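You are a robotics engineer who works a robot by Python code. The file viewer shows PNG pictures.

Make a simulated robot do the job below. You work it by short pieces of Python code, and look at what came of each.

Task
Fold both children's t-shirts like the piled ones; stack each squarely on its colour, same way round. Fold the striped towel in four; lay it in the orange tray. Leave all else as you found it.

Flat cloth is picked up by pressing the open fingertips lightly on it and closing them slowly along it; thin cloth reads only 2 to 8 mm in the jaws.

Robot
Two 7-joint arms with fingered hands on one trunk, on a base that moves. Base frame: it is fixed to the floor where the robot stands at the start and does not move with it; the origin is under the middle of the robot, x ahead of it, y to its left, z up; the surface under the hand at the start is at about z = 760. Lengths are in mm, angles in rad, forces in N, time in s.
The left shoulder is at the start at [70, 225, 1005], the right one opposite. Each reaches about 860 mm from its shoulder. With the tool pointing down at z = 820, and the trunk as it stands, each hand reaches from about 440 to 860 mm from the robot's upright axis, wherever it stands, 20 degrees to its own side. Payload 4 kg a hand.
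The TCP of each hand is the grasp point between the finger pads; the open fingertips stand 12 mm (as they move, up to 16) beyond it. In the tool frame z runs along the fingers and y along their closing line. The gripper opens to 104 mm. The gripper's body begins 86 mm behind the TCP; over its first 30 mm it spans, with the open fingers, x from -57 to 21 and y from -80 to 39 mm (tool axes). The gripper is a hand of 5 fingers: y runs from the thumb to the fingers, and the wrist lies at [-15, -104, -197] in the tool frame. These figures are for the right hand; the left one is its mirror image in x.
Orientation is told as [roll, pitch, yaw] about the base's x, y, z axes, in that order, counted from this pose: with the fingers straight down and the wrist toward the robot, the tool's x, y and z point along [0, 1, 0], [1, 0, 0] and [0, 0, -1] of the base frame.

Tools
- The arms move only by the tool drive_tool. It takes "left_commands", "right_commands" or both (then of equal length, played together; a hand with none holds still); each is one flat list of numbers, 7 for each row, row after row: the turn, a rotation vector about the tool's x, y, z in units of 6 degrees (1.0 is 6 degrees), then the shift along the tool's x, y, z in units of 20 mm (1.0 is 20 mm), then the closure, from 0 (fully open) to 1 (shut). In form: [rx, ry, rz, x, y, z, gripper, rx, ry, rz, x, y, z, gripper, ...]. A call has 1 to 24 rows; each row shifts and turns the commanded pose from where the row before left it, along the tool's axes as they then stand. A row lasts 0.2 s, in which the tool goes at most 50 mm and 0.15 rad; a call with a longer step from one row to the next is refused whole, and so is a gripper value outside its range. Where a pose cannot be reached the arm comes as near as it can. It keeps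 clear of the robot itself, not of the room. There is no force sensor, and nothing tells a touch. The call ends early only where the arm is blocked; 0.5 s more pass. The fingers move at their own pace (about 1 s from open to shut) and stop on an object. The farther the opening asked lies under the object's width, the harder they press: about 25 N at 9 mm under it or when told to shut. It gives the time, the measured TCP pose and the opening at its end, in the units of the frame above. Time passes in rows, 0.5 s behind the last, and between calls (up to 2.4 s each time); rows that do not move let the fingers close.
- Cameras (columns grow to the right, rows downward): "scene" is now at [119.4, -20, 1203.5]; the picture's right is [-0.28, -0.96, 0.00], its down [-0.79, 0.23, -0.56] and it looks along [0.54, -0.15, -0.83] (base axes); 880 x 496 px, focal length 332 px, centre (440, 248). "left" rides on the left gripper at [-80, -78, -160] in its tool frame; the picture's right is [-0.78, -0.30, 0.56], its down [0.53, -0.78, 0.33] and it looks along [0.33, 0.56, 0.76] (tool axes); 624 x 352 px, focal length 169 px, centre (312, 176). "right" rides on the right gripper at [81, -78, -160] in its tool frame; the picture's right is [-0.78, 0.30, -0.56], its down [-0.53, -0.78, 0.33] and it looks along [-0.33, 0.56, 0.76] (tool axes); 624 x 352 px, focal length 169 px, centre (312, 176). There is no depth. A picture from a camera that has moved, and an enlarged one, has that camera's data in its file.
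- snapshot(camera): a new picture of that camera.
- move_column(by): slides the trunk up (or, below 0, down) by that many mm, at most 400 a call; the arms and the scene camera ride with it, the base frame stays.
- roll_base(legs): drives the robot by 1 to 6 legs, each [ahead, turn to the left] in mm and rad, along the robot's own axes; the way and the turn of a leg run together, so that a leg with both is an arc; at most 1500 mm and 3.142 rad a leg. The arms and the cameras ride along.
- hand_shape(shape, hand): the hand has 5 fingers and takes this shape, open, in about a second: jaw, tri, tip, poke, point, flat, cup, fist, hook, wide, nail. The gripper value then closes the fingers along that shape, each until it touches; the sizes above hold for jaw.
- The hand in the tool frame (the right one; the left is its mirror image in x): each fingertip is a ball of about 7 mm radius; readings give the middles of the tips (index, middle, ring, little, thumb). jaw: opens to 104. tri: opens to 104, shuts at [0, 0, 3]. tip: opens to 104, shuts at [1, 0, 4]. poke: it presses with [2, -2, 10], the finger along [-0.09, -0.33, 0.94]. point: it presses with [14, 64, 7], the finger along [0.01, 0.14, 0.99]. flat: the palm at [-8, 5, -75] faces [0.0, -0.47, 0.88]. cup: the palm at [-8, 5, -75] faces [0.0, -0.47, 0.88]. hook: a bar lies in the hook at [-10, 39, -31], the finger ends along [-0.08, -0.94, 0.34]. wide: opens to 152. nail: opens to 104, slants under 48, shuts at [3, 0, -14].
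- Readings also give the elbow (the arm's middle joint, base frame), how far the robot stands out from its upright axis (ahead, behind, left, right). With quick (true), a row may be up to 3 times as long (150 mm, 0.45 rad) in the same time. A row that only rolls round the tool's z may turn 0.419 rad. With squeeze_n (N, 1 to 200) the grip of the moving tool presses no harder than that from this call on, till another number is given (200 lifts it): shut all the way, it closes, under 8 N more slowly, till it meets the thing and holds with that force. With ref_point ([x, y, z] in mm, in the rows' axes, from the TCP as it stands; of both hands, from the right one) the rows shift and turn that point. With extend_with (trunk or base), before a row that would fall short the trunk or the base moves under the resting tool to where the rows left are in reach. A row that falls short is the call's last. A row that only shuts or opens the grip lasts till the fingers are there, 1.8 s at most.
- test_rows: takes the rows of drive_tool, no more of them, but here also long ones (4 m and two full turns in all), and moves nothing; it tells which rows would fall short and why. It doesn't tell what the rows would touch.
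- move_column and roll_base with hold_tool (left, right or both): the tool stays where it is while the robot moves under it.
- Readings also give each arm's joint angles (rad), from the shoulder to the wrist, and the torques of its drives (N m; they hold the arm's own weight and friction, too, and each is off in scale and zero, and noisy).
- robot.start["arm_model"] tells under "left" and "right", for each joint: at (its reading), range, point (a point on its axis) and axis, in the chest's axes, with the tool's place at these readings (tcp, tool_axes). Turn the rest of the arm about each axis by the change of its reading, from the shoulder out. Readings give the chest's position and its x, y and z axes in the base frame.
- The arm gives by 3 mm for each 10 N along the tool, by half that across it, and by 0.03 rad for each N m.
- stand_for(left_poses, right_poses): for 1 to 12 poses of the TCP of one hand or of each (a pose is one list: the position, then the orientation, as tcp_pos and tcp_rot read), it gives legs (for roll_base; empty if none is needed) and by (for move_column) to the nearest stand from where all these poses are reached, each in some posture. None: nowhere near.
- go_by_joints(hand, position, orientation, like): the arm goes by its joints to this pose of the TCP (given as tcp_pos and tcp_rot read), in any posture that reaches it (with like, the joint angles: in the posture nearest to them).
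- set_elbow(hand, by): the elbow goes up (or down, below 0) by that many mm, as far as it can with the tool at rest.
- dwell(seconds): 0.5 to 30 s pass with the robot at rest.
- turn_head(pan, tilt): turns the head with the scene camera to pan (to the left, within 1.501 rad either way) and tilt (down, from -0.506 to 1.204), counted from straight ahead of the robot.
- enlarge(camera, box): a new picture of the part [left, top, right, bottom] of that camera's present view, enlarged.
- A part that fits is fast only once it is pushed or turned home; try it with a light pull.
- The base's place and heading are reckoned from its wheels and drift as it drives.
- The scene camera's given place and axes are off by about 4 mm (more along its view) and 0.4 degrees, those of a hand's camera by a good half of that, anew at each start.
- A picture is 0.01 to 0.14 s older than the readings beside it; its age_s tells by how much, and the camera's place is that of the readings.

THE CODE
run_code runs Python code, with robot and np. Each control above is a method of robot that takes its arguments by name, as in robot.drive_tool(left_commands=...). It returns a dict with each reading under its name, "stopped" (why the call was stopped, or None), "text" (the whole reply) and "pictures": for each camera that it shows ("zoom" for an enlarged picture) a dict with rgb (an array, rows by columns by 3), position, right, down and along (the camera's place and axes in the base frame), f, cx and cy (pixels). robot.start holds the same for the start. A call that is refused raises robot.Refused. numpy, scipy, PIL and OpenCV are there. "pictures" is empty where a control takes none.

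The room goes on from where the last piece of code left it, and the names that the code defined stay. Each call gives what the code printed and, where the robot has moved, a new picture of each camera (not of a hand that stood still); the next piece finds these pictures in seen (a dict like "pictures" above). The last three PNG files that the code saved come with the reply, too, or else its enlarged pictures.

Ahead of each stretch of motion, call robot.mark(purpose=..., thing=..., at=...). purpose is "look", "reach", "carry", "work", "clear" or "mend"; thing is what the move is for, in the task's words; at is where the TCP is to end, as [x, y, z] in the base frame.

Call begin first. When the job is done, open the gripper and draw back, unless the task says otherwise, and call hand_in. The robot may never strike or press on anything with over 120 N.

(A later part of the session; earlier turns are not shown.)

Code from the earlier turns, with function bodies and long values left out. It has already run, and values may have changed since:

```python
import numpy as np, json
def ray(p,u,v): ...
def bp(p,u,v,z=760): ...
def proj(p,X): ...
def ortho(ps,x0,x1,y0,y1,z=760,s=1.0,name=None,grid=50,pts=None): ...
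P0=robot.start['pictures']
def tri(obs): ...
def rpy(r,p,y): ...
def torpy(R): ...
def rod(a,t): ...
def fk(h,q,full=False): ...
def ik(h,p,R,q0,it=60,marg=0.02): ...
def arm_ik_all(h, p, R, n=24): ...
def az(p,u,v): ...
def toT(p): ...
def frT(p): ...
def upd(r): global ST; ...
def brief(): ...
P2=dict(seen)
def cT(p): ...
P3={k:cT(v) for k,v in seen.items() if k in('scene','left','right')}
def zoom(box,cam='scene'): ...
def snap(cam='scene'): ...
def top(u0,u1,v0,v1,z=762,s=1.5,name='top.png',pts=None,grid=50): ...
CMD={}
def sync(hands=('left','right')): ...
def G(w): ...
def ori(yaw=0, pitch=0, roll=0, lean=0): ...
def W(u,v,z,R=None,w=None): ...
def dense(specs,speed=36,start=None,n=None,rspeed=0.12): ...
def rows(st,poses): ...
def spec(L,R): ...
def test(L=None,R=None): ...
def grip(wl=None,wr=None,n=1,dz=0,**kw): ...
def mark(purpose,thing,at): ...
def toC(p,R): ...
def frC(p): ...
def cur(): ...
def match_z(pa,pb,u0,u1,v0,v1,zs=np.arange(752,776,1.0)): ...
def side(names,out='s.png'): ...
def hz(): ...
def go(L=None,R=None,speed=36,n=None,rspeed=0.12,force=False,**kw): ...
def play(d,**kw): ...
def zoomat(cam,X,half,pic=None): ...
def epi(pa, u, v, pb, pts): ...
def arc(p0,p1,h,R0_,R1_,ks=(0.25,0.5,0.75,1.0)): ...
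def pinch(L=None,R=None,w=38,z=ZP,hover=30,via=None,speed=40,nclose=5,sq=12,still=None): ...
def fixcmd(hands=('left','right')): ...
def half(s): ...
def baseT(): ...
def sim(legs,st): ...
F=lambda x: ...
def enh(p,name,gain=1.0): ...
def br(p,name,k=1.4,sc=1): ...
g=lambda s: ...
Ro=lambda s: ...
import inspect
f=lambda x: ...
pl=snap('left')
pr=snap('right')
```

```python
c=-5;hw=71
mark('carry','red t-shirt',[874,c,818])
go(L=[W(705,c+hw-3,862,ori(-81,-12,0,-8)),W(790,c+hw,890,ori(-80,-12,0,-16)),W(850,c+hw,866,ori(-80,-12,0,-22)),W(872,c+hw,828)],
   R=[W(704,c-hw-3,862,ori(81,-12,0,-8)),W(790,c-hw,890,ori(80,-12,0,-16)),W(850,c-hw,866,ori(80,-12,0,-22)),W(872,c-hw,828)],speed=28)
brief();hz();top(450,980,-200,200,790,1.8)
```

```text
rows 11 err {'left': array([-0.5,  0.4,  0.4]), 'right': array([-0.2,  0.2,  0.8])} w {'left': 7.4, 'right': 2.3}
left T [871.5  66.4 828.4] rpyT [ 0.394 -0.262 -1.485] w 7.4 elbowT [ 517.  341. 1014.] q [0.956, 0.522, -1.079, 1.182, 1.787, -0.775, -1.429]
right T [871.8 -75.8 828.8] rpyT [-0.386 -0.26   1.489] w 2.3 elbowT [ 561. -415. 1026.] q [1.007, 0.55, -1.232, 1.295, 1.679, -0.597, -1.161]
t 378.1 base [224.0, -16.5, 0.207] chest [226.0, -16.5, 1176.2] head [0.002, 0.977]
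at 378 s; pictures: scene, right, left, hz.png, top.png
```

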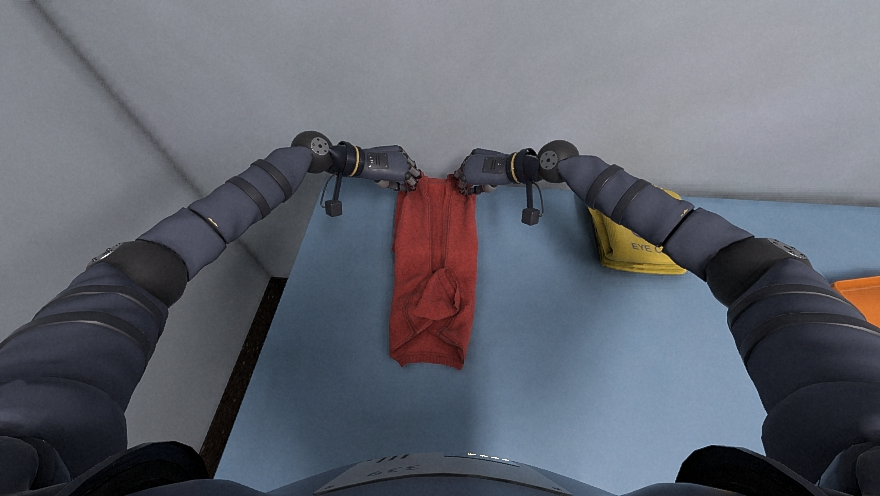

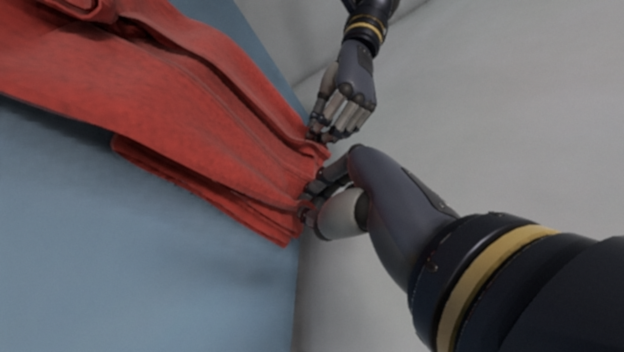

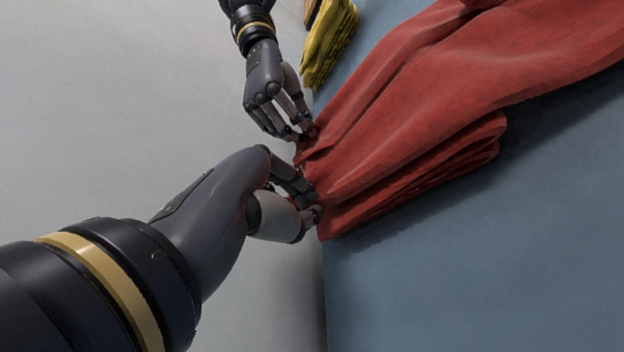

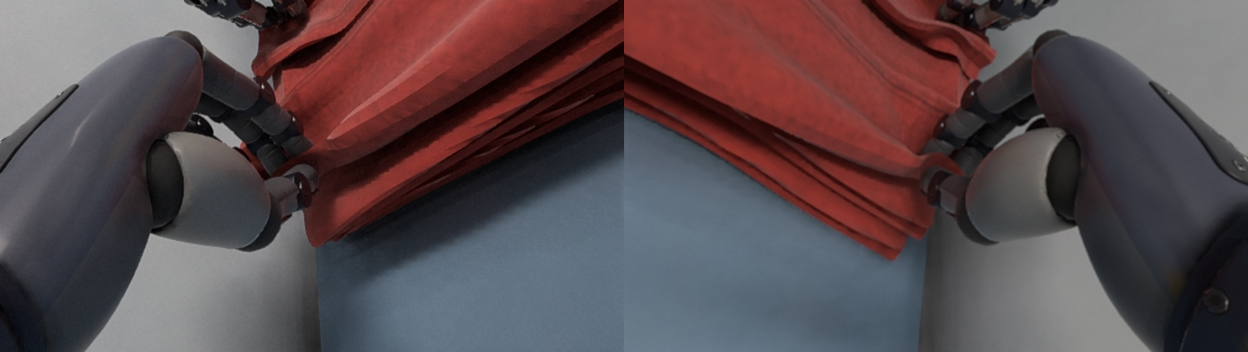

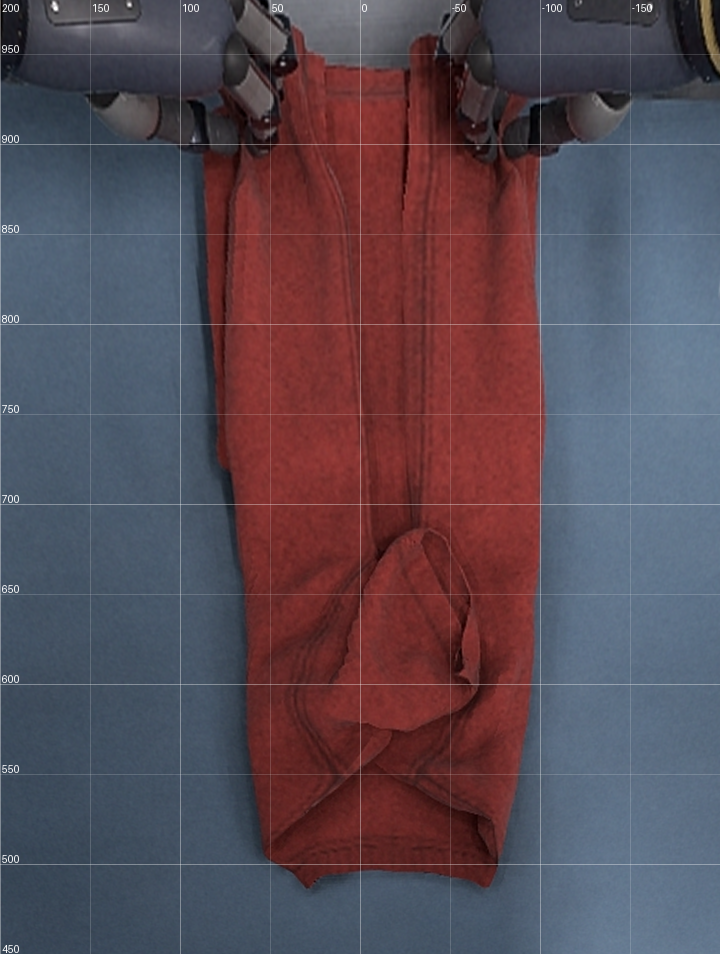

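```python
c=0
go(L=[W(873,c+73,820),W(873,c+75,813)],R=[W(873,c-71,820),W(873,c-73,813)],speed=12)
brief()
mark('clear','red t-shirt',[830,130,880])
go(L=[W(873,c+80,814,w=24),W(872,c+86,824,w=26),W(850,c+110,865,ori(-80,-12,0,-14),30)],
   R=[W(873,c-78,814,w=24),W(872,c-84,824,w=26),W(850,c-108,865,ori(80,-12,0,-14),30)],speed=14,n=7)
go(L=[W(700,150,880,ori(-78,-12),30)],R=[W(700,-160,880,ori(78,-12),30)],speed=42)
brief();top(450,980,-200,200,790,1.8)
```

```text
rows 3 err {'left': array([-0.5, -0.7,  2.6]), 'right': array([-0.1,  0.2,  3.6])} w {'left': 7.2, 'right': 2.3}
left T [872.5  74.3 815.6] rpyT [ 0.396 -0.264 -1.485] w 7.2 elbowT [ 515.  339. 1012.] q [0.944, 0.518, -1.086, 1.134, 1.836, -0.77, -1.504]
right T [872.9 -72.8 816.6] rpyT [-0.391 -0.263  1.489] w 2.3 elbowT [ 560. -407. 1020.] q [0.981, 0.525, -1.222, 1.257, 1.689, -0.585, -1.206]
t 379.3 base [224.0, -16.5, 0.207] chest [225.4, -16.8, 1177.6] head [0.002, 0.977]
rows 7 err {'left': array([-0.5,  0.5, -0.1]), 'right': array([ 0.5, -0.5,  0.5])} w {'left': 29.4, 'right': 28.1}
rows 5 err {'left': array([-0.7,  0.1,  0. ]), 'right': array([-0.5, -0.1,  0.7])} w {'left': 29.4, 'right': 28.1}
left T [699.3 150.1 880. ] rpyT [ 0.    -0.209 -1.358] w 29.4 elbowT [ 420.  457. 1068.] q [0.92, 1.016, -1.096, 1.763, 1.906, -0.955, -0.974]
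right T [ 699.5 -160.1  880.7] rpyT [ 0.002 -0.208  1.359] w 28.1 elbowT [ 480. -536. 1085.] q [1.033, 1.03, -1.292, 1.915, 1.754, -0.747, -0.686]
t 382.9 base [224.1, -16.5, 0.207] chest [226.8, -16.4, 1175.7] head [0.002, 0.977]
at 383 s; pictures: scene, right, left, top.png
```

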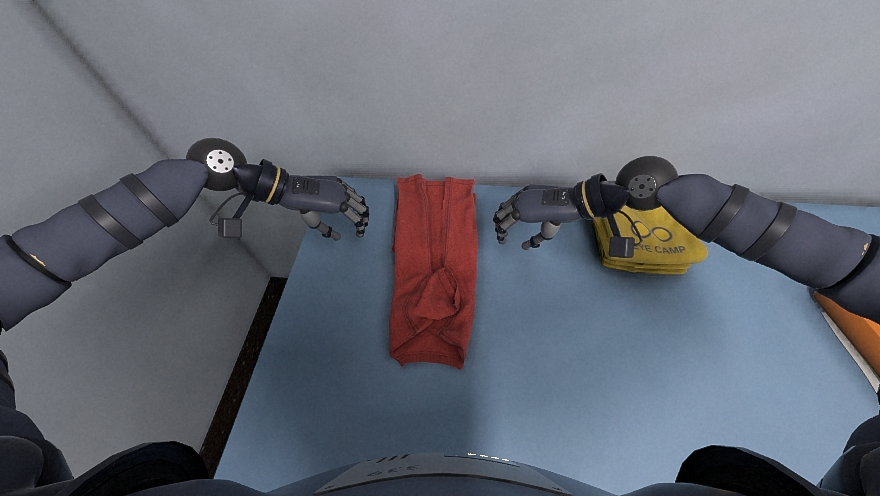

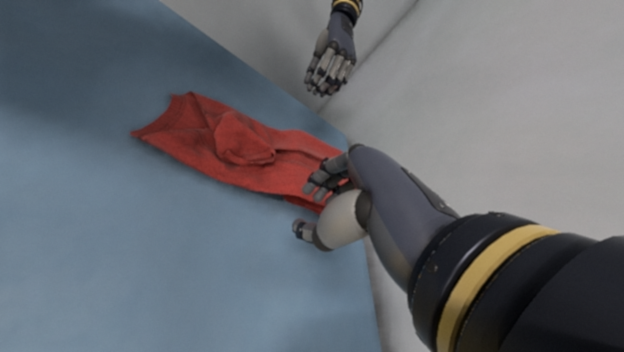

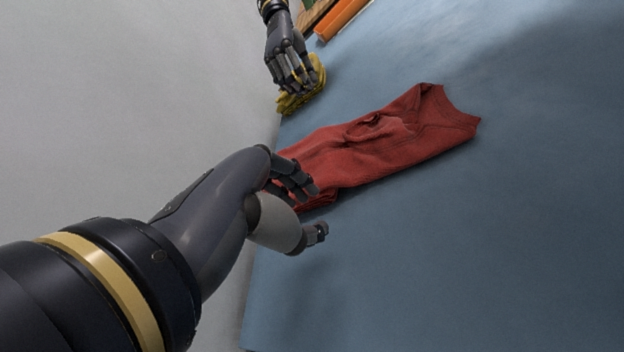

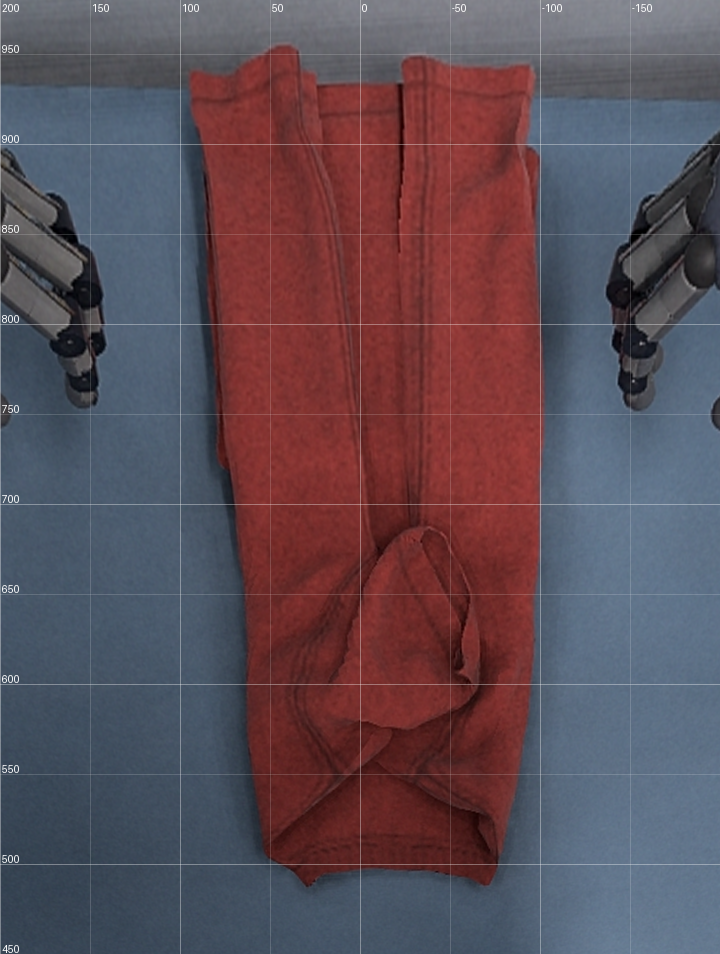

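```python
top(460,720,-140,120,766,3.4,grid=20)
pl=snap('left');pr=snap('right')
a=zoomat('left',[540,0,765],75,pl);br(a,'a.png',1.6,1)
b=zoomat('right',[540,-20,765],75,pr);br(b,'b.png',1.6,1)
```

```text
at 383 s; pictures: top.png, a.png, b.png
```

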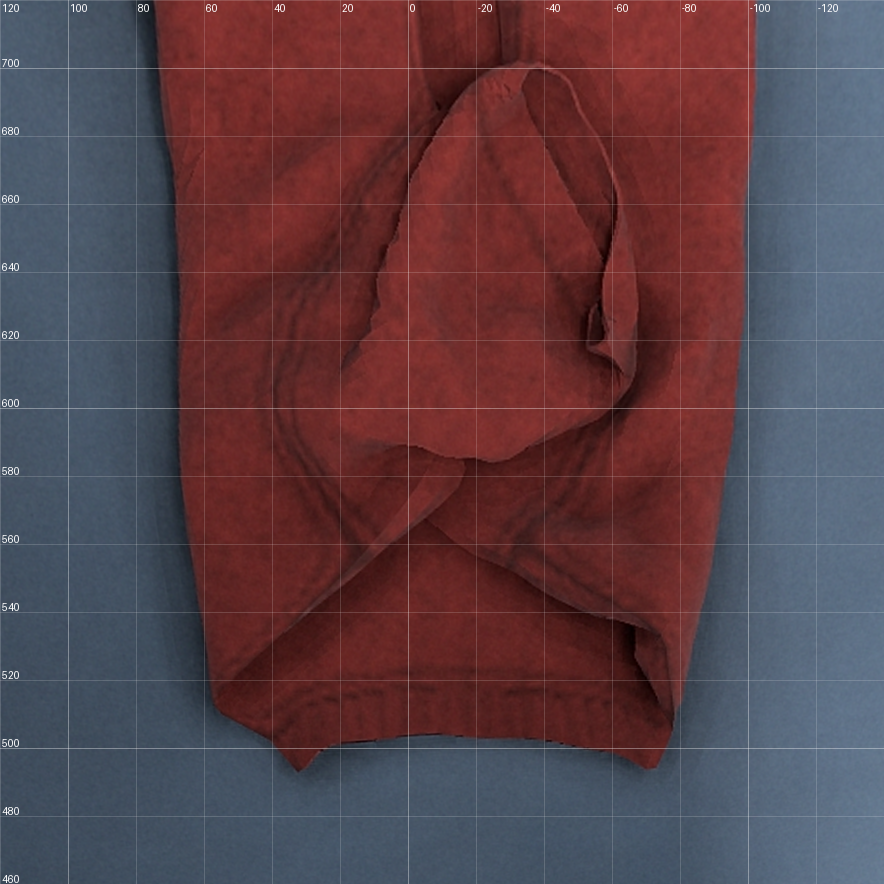

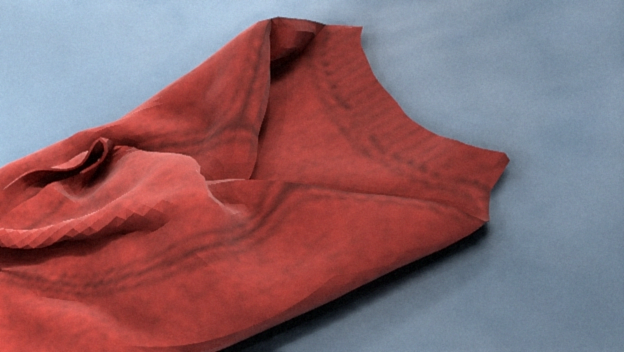

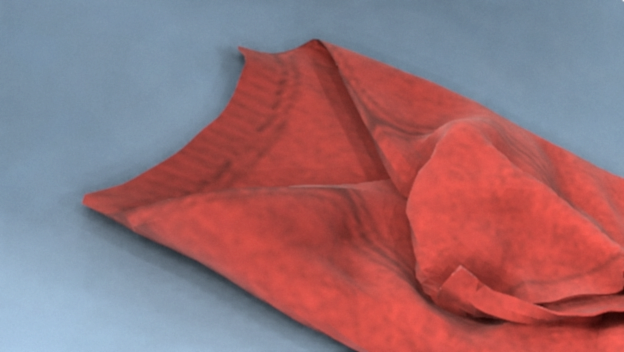

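```python
def half(s,c0,c,hw):
    cc=lambda k:c0+(c-c0)*k
    return [W(590,cc(.3)+s*hw,848,ori(-s*86,-45,0,25)),W(648,cc(.6)+s*hw,922,ori(-s*90,-75,0,58)),W(738,cc(.9)+s*hw,952,ori(-s*98,-90,0,95)),
            W(828,c+s*hw,908,ori(-s*108,-98,0,135)),W(874,c+s*hw,845,ori(-s*115,-105,0,168))]
Lp=[W(541,52,800,ori(-80,-12),26),W(541,52,773)]+half(1,-15,0,69)
Rp=[W(541,-83,800,ori(84,-12),26),W(541,-83,773)]+half(-1,-15,0,69)
d=dense(spec(Lp,Rp),36,rspeed=0.14);N=len(d['left']);print(N)
idx=np.unique(np.round(np.linspace(0,N-1,24)).astype(int))
print(robot.test_rows(**{h+'_commands':rows(CMD[h],[d[h][i] for i in idx]) for h in d})['text'])
```

```text
37
every row is in reach
left fingertips at the last pose, as now bent (base frame): [[861.0, 206.0, 824.0], [847.0, 197.0, 821.0], [831.0, 191.0, 819.0], [812.0, 192.0, 816.0], [853.0, 193.0, 867.0]]
right fingertips at the last pose, as now bent (base frame): [[884.0, 61.0, 825.0], [868.0, 66.0, 822.0], [850.0, 67.0, 819.0], [834.0, 59.0, 816.0], [872.0, 72.0, 866.0]]
at 383 s; pictures: scene
```

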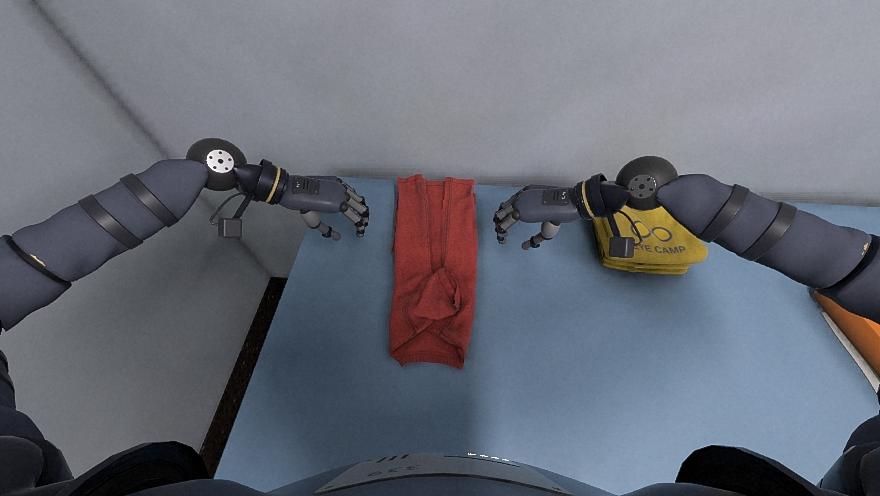

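```python
mark('reach','red t-shirt',[541,52,773])
pinch(L=(541,52,ori(-82,-12)),R=(541,-83,ori(84,-12)),z=773.5,w=26,hover=35,via={'left':[W(600,85,845)],'right':[W(600,-110,845)]},sq=12)
brief()
mark('work','red t-shirt',[876,0,839])
go(L=[W(556,53,808,ori(-84,-25,0,10))],R=[W(556,-83,808,ori(85,-25,0,10))],speed=20)
brief();hz()
```

```text
rows 14 err {'left': array([-0.5, -0.2,  0.2]), 'right': array([-0.6,  0. ,  0.9])} w {'left': 13.1, 'right': 8.6}
left T [540.5  51.8 773.7] rpyT [ 0.003 -0.211 -1.43 ] w 13.1 elbowT [ 383.  454. 1028.] q [0.656, 1.016, -1.358, 2.131, 1.34, -0.565, -0.642]
right T [540.4 -83.  774.4] rpyT [ 0.    -0.206  1.462] w 8.6 elbowT [ 460. -518. 1021.] q [0.737, 0.935, -1.494, 2.176, 0.981, -0.531, -0.213]
t 386.9 base [224.0, -16.5, 0.207] chest [226.1, -16.6, 1176.3] head [0.002, 0.977]
rows 4 err {'left': array([-0.8,  0. ,  0.4]), 'right': array([-0.4, -0.1,  0.7])} w {'left': 12.3, 'right': 6.3}
left T [555.2  53.  808.4] rpyT [-0.187 -0.414 -1.386] w 12.3 elbowT [ 377.  456. 1027.] q [0.613, 1.026, -1.213, 1.995, 2.004, -0.656, -1.115]
right T [555.6 -83.1 808.7] rpyT [ 0.19  -0.41   1.405] w 6.3 elbowT [ 457. -530. 1040.] q [0.787, 0.998, -1.477, 2.068, 1.862, -0.41, -0.894]
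t 388.4 base [224.0, -16.5, 0.207] chest [226.2, -16.4, 1176.3] head [0.002, 0.977]
at 388 s; pictures: scene, right, left, hz.png
```

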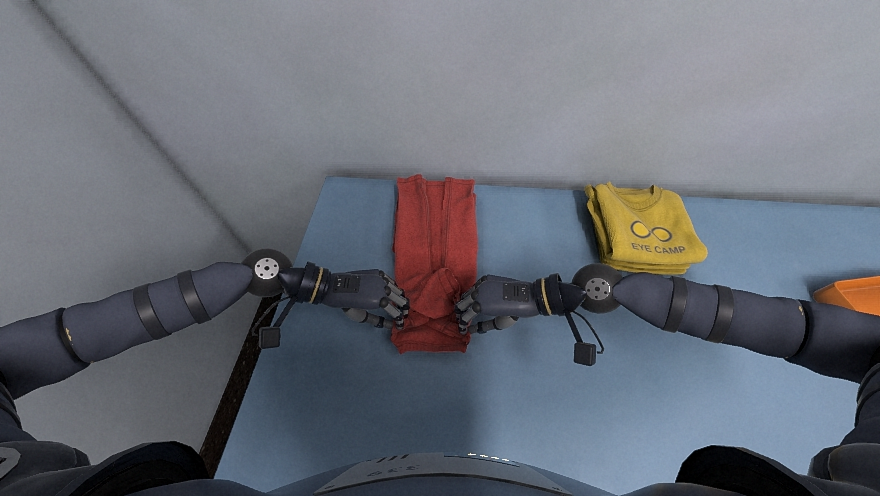

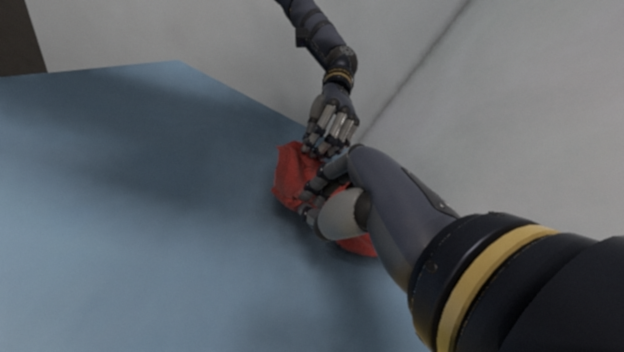

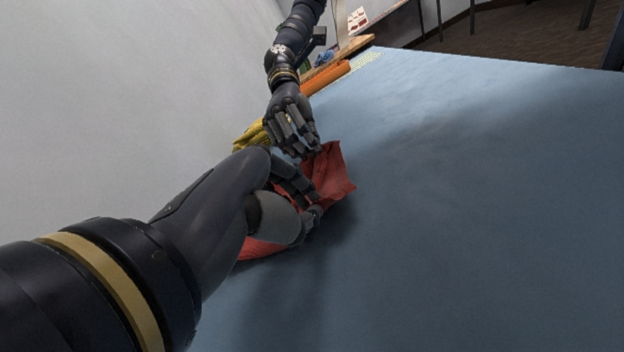

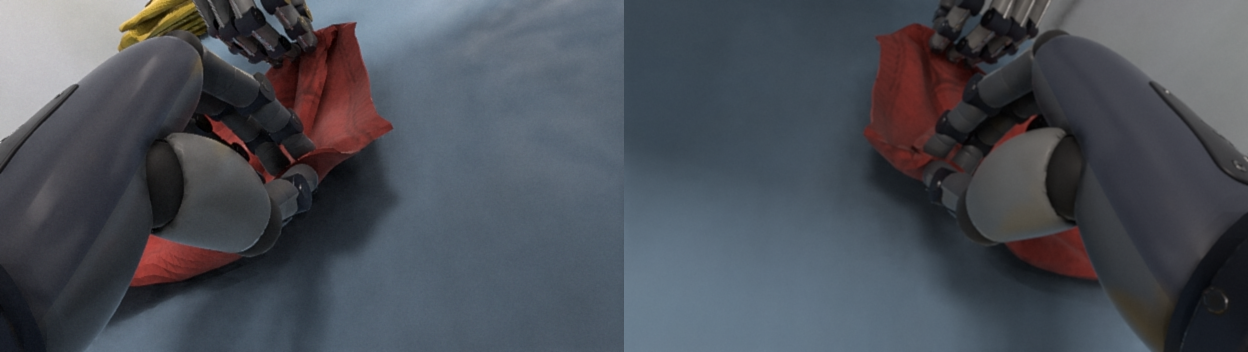

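```python
go(L=half(1,-15,0,71),R=half(-1,-15,0,71),speed=30,rspeed=0.14)
brief();hz();zz=zoomat('scene',[815,-5,820],135);br(zz,'a.png',1.4,1)
```

```text
rows 25 err {'left': array([-0.6,  0.6,  0.4]), 'right': array([ 0.1, -0.1,  1. ])} w {'left': 11.6, 'right': 6.3}
left T [873.4  71.6 845.4] rpyT [-0.859  1.313  1.178] w 11.6 elbowT [ 558.  355. 1166.] q [1.581, 0.555, -2.265, 1.367, 2.601, -0.211, 1.855]
right T [874.1 -71.1 846. ] rpyT [ 0.862  1.316 -1.171] w 6.3 elbowT [ 615. -378. 1196.] q [1.684, 0.422, -2.445, 1.466, 2.878, 0.012, 1.829]
t 395.1 base [224.0, -16.5, 0.207] chest [226.2, -16.6, 1175.8] head [0.002, 0.977]
at 395 s; pictures: scene, right, left, hz.png, a.png
```

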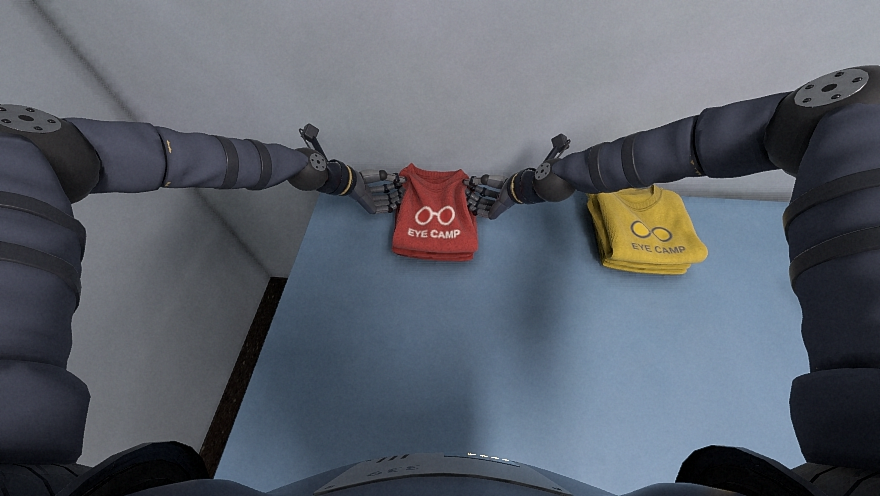

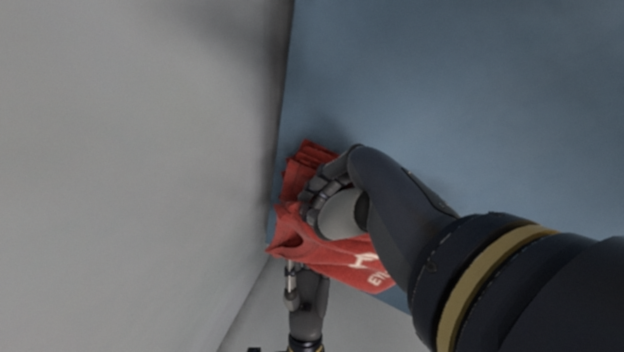

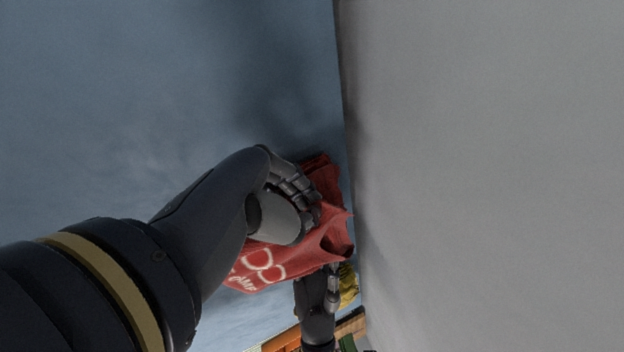

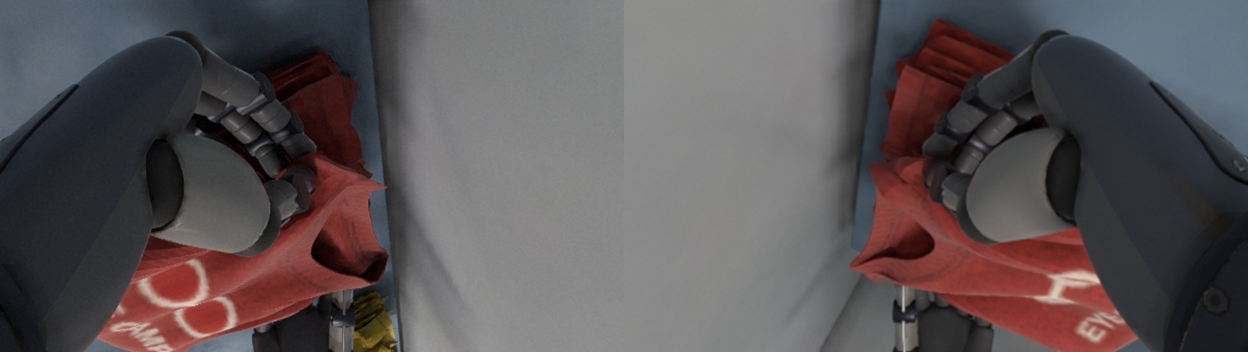

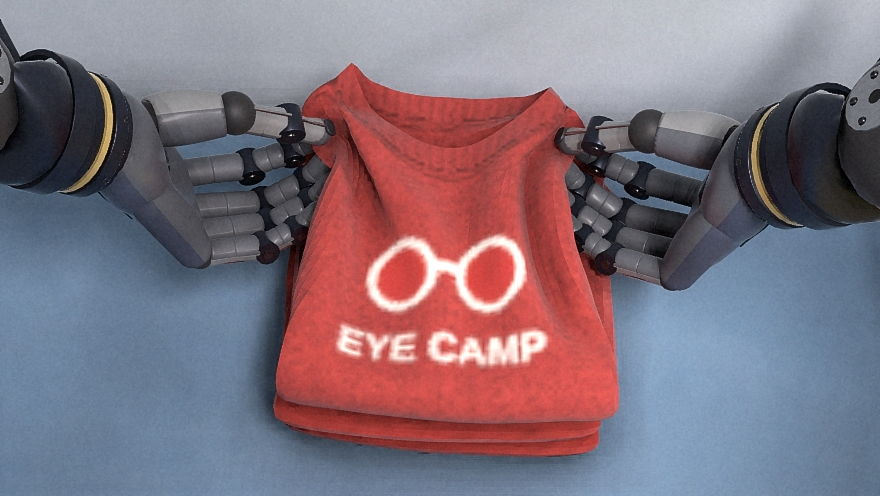

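```python
go(L=[W(877,72,838)],R=[W(877,-73,838)],speed=10,n=2)
mark('clear','red t-shirt',[877,125,845])
go(L=[W(877,74,839,w=22),W(877,86,840,w=26),W(877,104,841,w=26),W(875,122,846,w=26)],
   R=[W(877,-75,839,w=22),W(877,-87,840,w=26),W(877,-105,841,w=26),W(875,-123,846,w=26)],speed=10)
brief();hz();zz=zoomat('scene',[815,-5,820],135);br(zz,'a.png',1.4,1)
```

```text
rows 2 err {'left': array([-1.6,  1.1,  0.8]), 'right': array([-0. , -0. ,  1.7])} w {'left': 11.2, 'right': 6.1}
rows 7 err {'left': array([-0.8,  0.4,  0.1]), 'right': array([-0. ,  0.6,  0.8])} w {'left': 26.2, 'right': 28.3}
left T [874.2 122.4 846.1] rpyT [-0.86   1.314  1.176] w 26.2 elbowT [ 527.  392. 1138.] q [1.461, 0.705, -2.044, 1.332, 2.339, -0.361, 1.927]
right T [ 875.  -122.4  846.8] rpyT [ 0.833  1.318 -1.201] w 28.3 elbowT [ 596. -425. 1186.] q [1.656, 0.579, -2.375, 1.478, 2.501, -0.079, 2.07]
t 398.0 base [224.0, -16.5, 0.207] chest [226.3, -16.4, 1175.8] head [0.002, 0.977]
at 398 s; pictures: scene, right, left, hz.png, a.png
```

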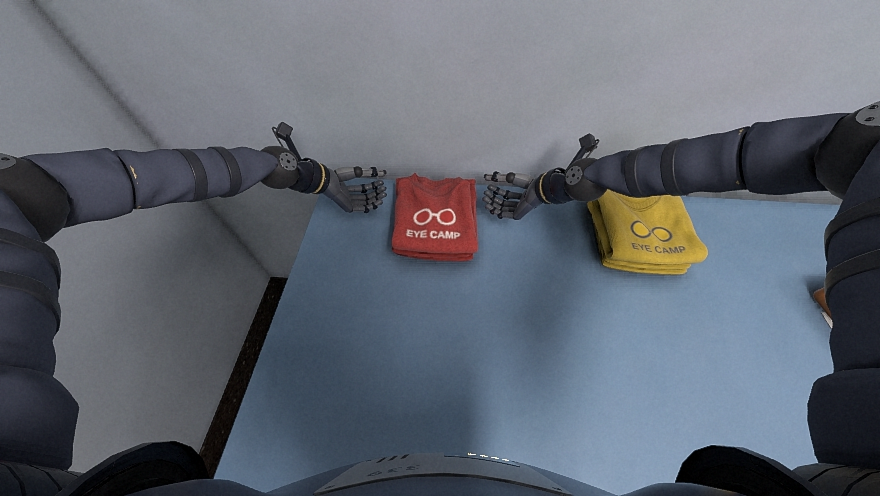

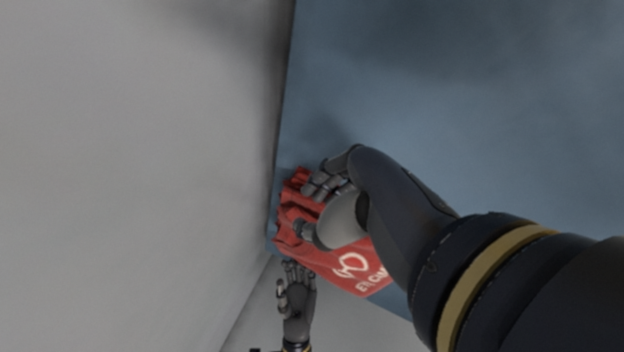

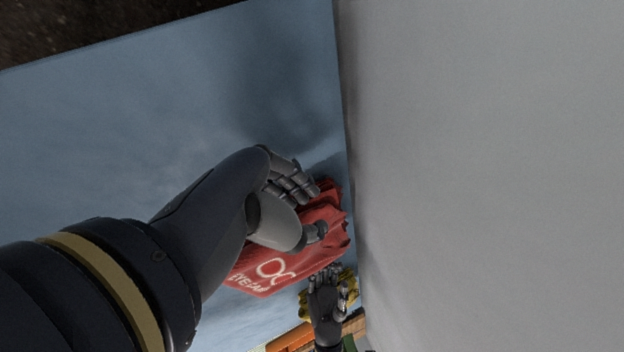

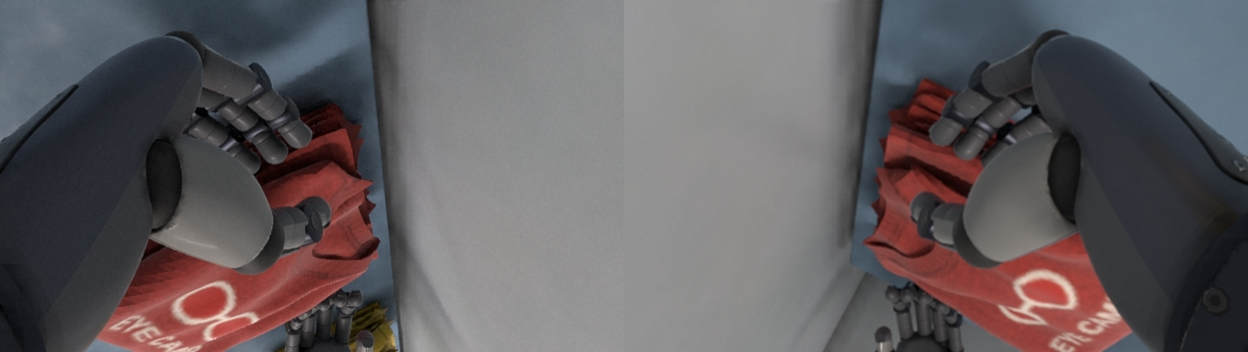

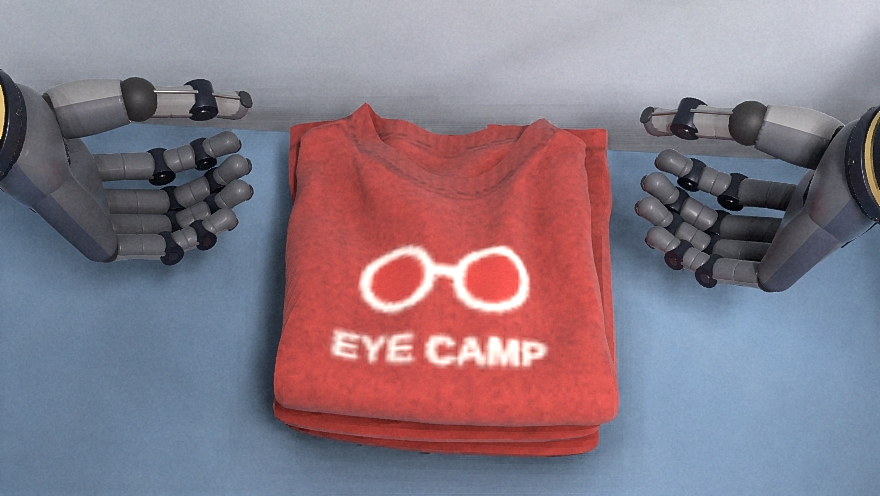

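```python
mark('clear','red t-shirt',[690,140,890])
un=lambda s:[W(850,s*130,875,ori(-s*108,-98,0,140)),W(770,s*140,905,ori(-s*95,-80,0,75)),W(690,s*140,890,ori(-s*60,-35,0,10),20)]
go(L=un(1),R=un(-1),speed=36,rspeed=0.14)
brief()
pl=snap('left');pr=snap('right')
a=zoomat('left',[800,0,800],90,pl);br(a,'a.png',1.6,1)
b=zoomat('right',[800,-10,800],90,pr);br(b,'b.png',1.6,1)
top(660,980,-160,160,812,2.6,grid=20)
```

```text
rows 24 err {'left': array([-1.6,  0.5,  0.5]), 'right': array([0.1, 0.3, 0.7])} w {'left': 20.3, 'right': 21.3}
left T [688.4 140.5 890.5] rpyT [-0.169 -0.517 -0.955] w 20.3 elbowT [332. 434. 974.] q [0.237, 0.894, -0.37, 1.892, 1.796, -0.848, -0.805]
right T [ 690.1 -139.7  890.7] rpyT [ 0.176 -0.515  0.951] w 21.3 elbowT [ 470. -555. 1140.] q [1.382, 1.136, -1.934, 2.056, 0.295, 0.045, 1.082]
t 403.3 base [224.0, -16.5, 0.207] chest [226.4, -16.5, 1176.4] head [0.002, 0.977]
at 403 s; pictures: scene, right, left, a.png, b.png, top.png
```

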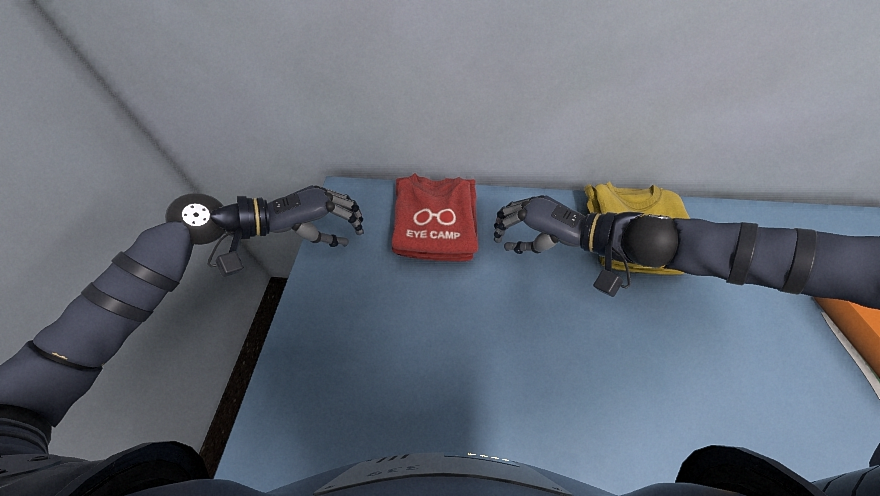

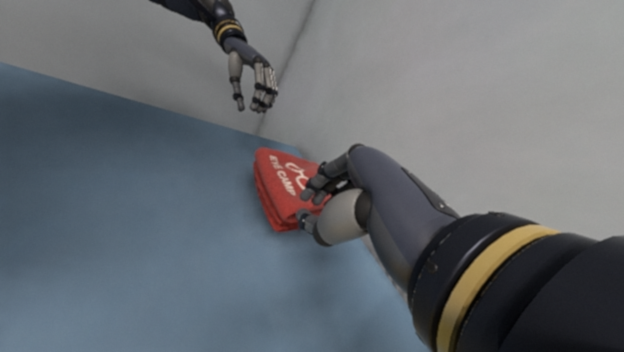

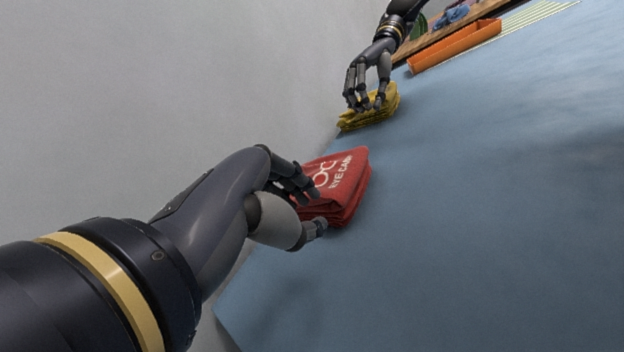

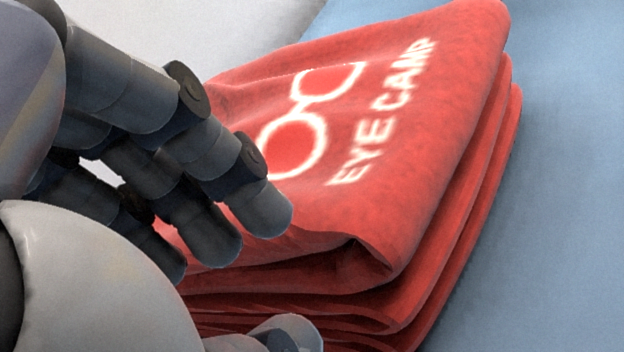

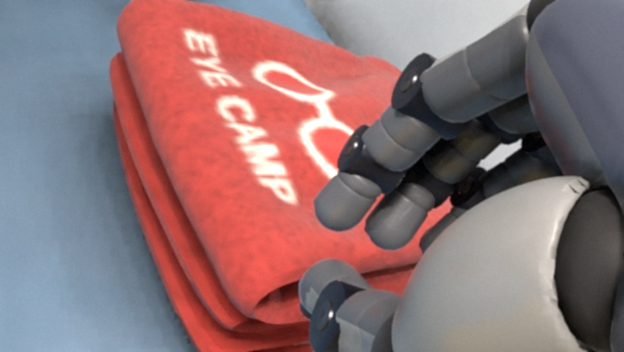

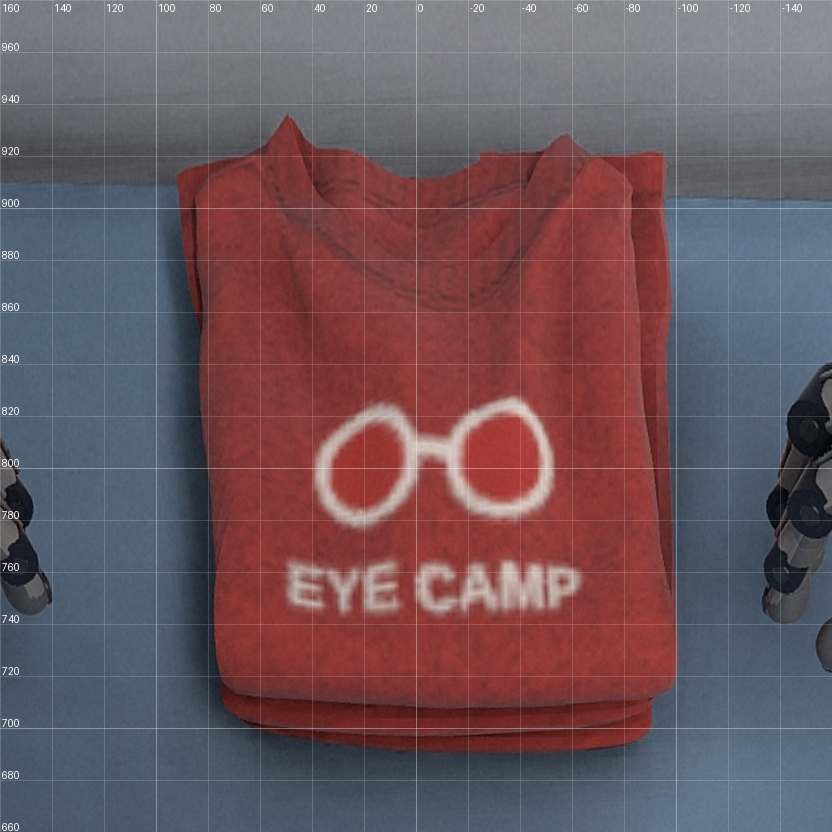

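```python
mark('work','red t-shirt',[730,40,822])
o=lambda s:ori(-s*60,-25,0,0)
c=-9
go(L=[W(722,c+58,865,o(1),2),W(732,c+52,840),W(732,c+52,822)],R=[W(722,c-58,865,o(-1),2),W(732,c-52,840),W(732,c-52,822)],speed=24)
brief()
mark('clear','red t-shirt',[640,130,900])
go(L=[W(730,c+56,850),W(690,c+110,890),W(640,170,905,ori(-50,-10),40)],R=[W(730,c-56,850),W(690,c-110,890),W(640,-200,905,ori(50,-10),40)],speed=36)
brief()
pl=snap('left');pr=snap('right')
a=zoomat('left',[800,0,800],90,pl);br(a,'a.png',1.6,1)
top(660,980,-600,160,812,1.4,grid=50)
```

```text
rows 8 err {'left': array([-1.2,  0. ,  1.7]), 'right': array([-1.1,  0. ,  0.9])} w {'left': 0.0, 'right': 0.0}
left T [730.8  43.  823.7] rpyT [ 0.003 -0.44  -1.047] w 0.0 elbowT [393. 370. 933.] q [0.412, 0.634, -0.667, 1.773, 1.335, -0.745, -0.674]
right T [730.9 -61.  822.9] rpyT [-0.002 -0.435  1.044] w 0.0 elbowT [ 539. -482. 1082.] q [1.189, 0.799, -1.794, 1.85, 0.199, -0.19, 1.025]
t 405.4 base [224.0, -16.5, 0.207] chest [225.4, -17.0, 1176.5] head [0.002, 0.977]
rows 7 err {'left': array([-0.3,  0.8,  0.8]), 'right': array([-0.2,  0.7,  0.6])} w {'left': 39.7, 'right': 39.5}
left T [639.7 170.8 905.8] rpyT [ 0.002 -0.175 -0.875] w 39.7 elbowT [ 322.  478. 1046.] q [0.298, 1.15, -0.461, 2.231, 1.299, -0.899, -0.175]
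right T [ 639.8 -199.3  905.6] rpyT [-0.002 -0.174  0.876] w 39.5 elbowT [ 437. -573. 1197.] q [1.848, 1.251, -2.272, 2.365, 0.789, -0.466, 0.688]
t 408.2 base [224.0, -16.5, 0.207] chest [226.4, -16.4, 1177.2] head [0.002, 0.977]
at 408 s; pictures: scene, right, left, a.png, top.png
```

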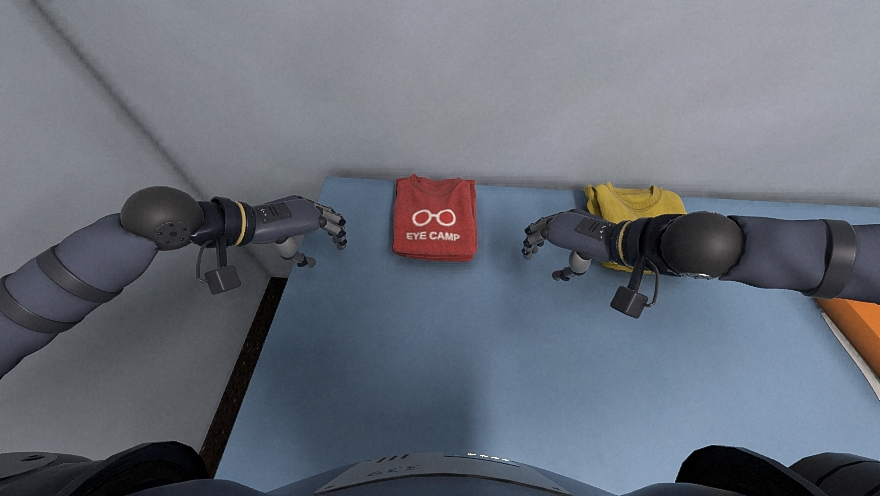

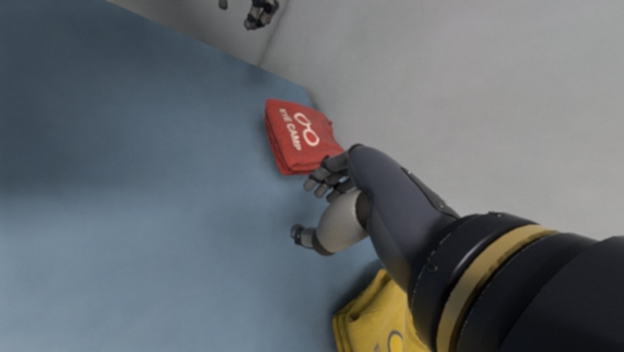

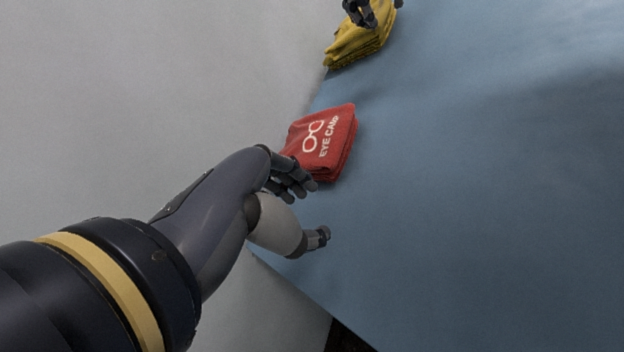

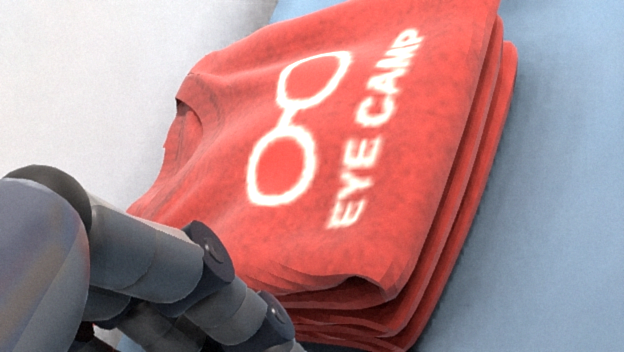

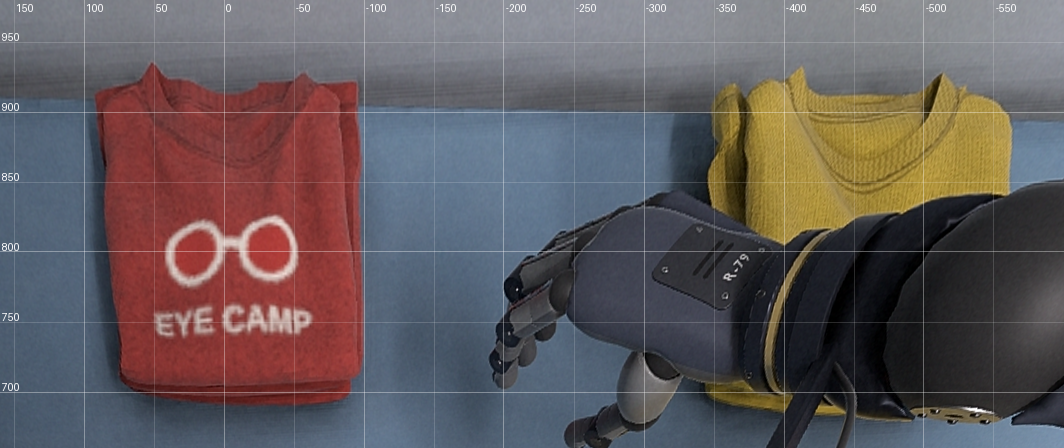

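```python
from PIL import Image
print(type(P3),list(P3.keys()),type(P2),type(P0))
for k in P3: print(k,np.round(P3[k]['position']))
Image.fromarray(P3['scene']['rgb']).save('a.png')
ortho([P3['scene']],150,1000,-1350,-500,z=762,s=1.2,name='b.png')
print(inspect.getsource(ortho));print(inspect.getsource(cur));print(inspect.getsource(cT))
```

```text
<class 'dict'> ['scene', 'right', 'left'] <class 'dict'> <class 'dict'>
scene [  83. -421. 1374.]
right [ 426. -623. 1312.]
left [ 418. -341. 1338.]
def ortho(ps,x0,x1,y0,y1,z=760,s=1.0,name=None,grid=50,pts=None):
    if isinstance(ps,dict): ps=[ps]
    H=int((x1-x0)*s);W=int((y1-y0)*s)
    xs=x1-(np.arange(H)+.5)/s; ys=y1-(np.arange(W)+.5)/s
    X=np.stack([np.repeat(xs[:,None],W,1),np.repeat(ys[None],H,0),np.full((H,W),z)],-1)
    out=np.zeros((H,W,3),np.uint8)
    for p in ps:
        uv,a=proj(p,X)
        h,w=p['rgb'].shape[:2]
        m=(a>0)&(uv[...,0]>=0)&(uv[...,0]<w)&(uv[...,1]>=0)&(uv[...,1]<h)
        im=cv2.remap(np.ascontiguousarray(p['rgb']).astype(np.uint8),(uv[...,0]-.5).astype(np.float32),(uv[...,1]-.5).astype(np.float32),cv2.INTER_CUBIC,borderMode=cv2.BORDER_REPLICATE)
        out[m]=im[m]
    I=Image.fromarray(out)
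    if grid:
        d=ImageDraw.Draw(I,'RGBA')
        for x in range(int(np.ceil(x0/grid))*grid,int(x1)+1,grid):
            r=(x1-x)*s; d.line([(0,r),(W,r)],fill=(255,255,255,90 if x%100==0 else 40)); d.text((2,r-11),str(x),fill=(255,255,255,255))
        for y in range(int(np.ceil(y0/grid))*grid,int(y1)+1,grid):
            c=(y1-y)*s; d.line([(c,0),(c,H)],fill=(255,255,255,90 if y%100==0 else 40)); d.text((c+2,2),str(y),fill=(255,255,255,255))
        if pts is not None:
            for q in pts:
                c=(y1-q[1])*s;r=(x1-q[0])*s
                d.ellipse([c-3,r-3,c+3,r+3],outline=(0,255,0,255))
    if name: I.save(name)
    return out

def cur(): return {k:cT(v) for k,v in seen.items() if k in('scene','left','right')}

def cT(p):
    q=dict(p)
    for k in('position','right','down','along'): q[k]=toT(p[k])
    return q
at 408 s; pictures: a.png, b.png
```

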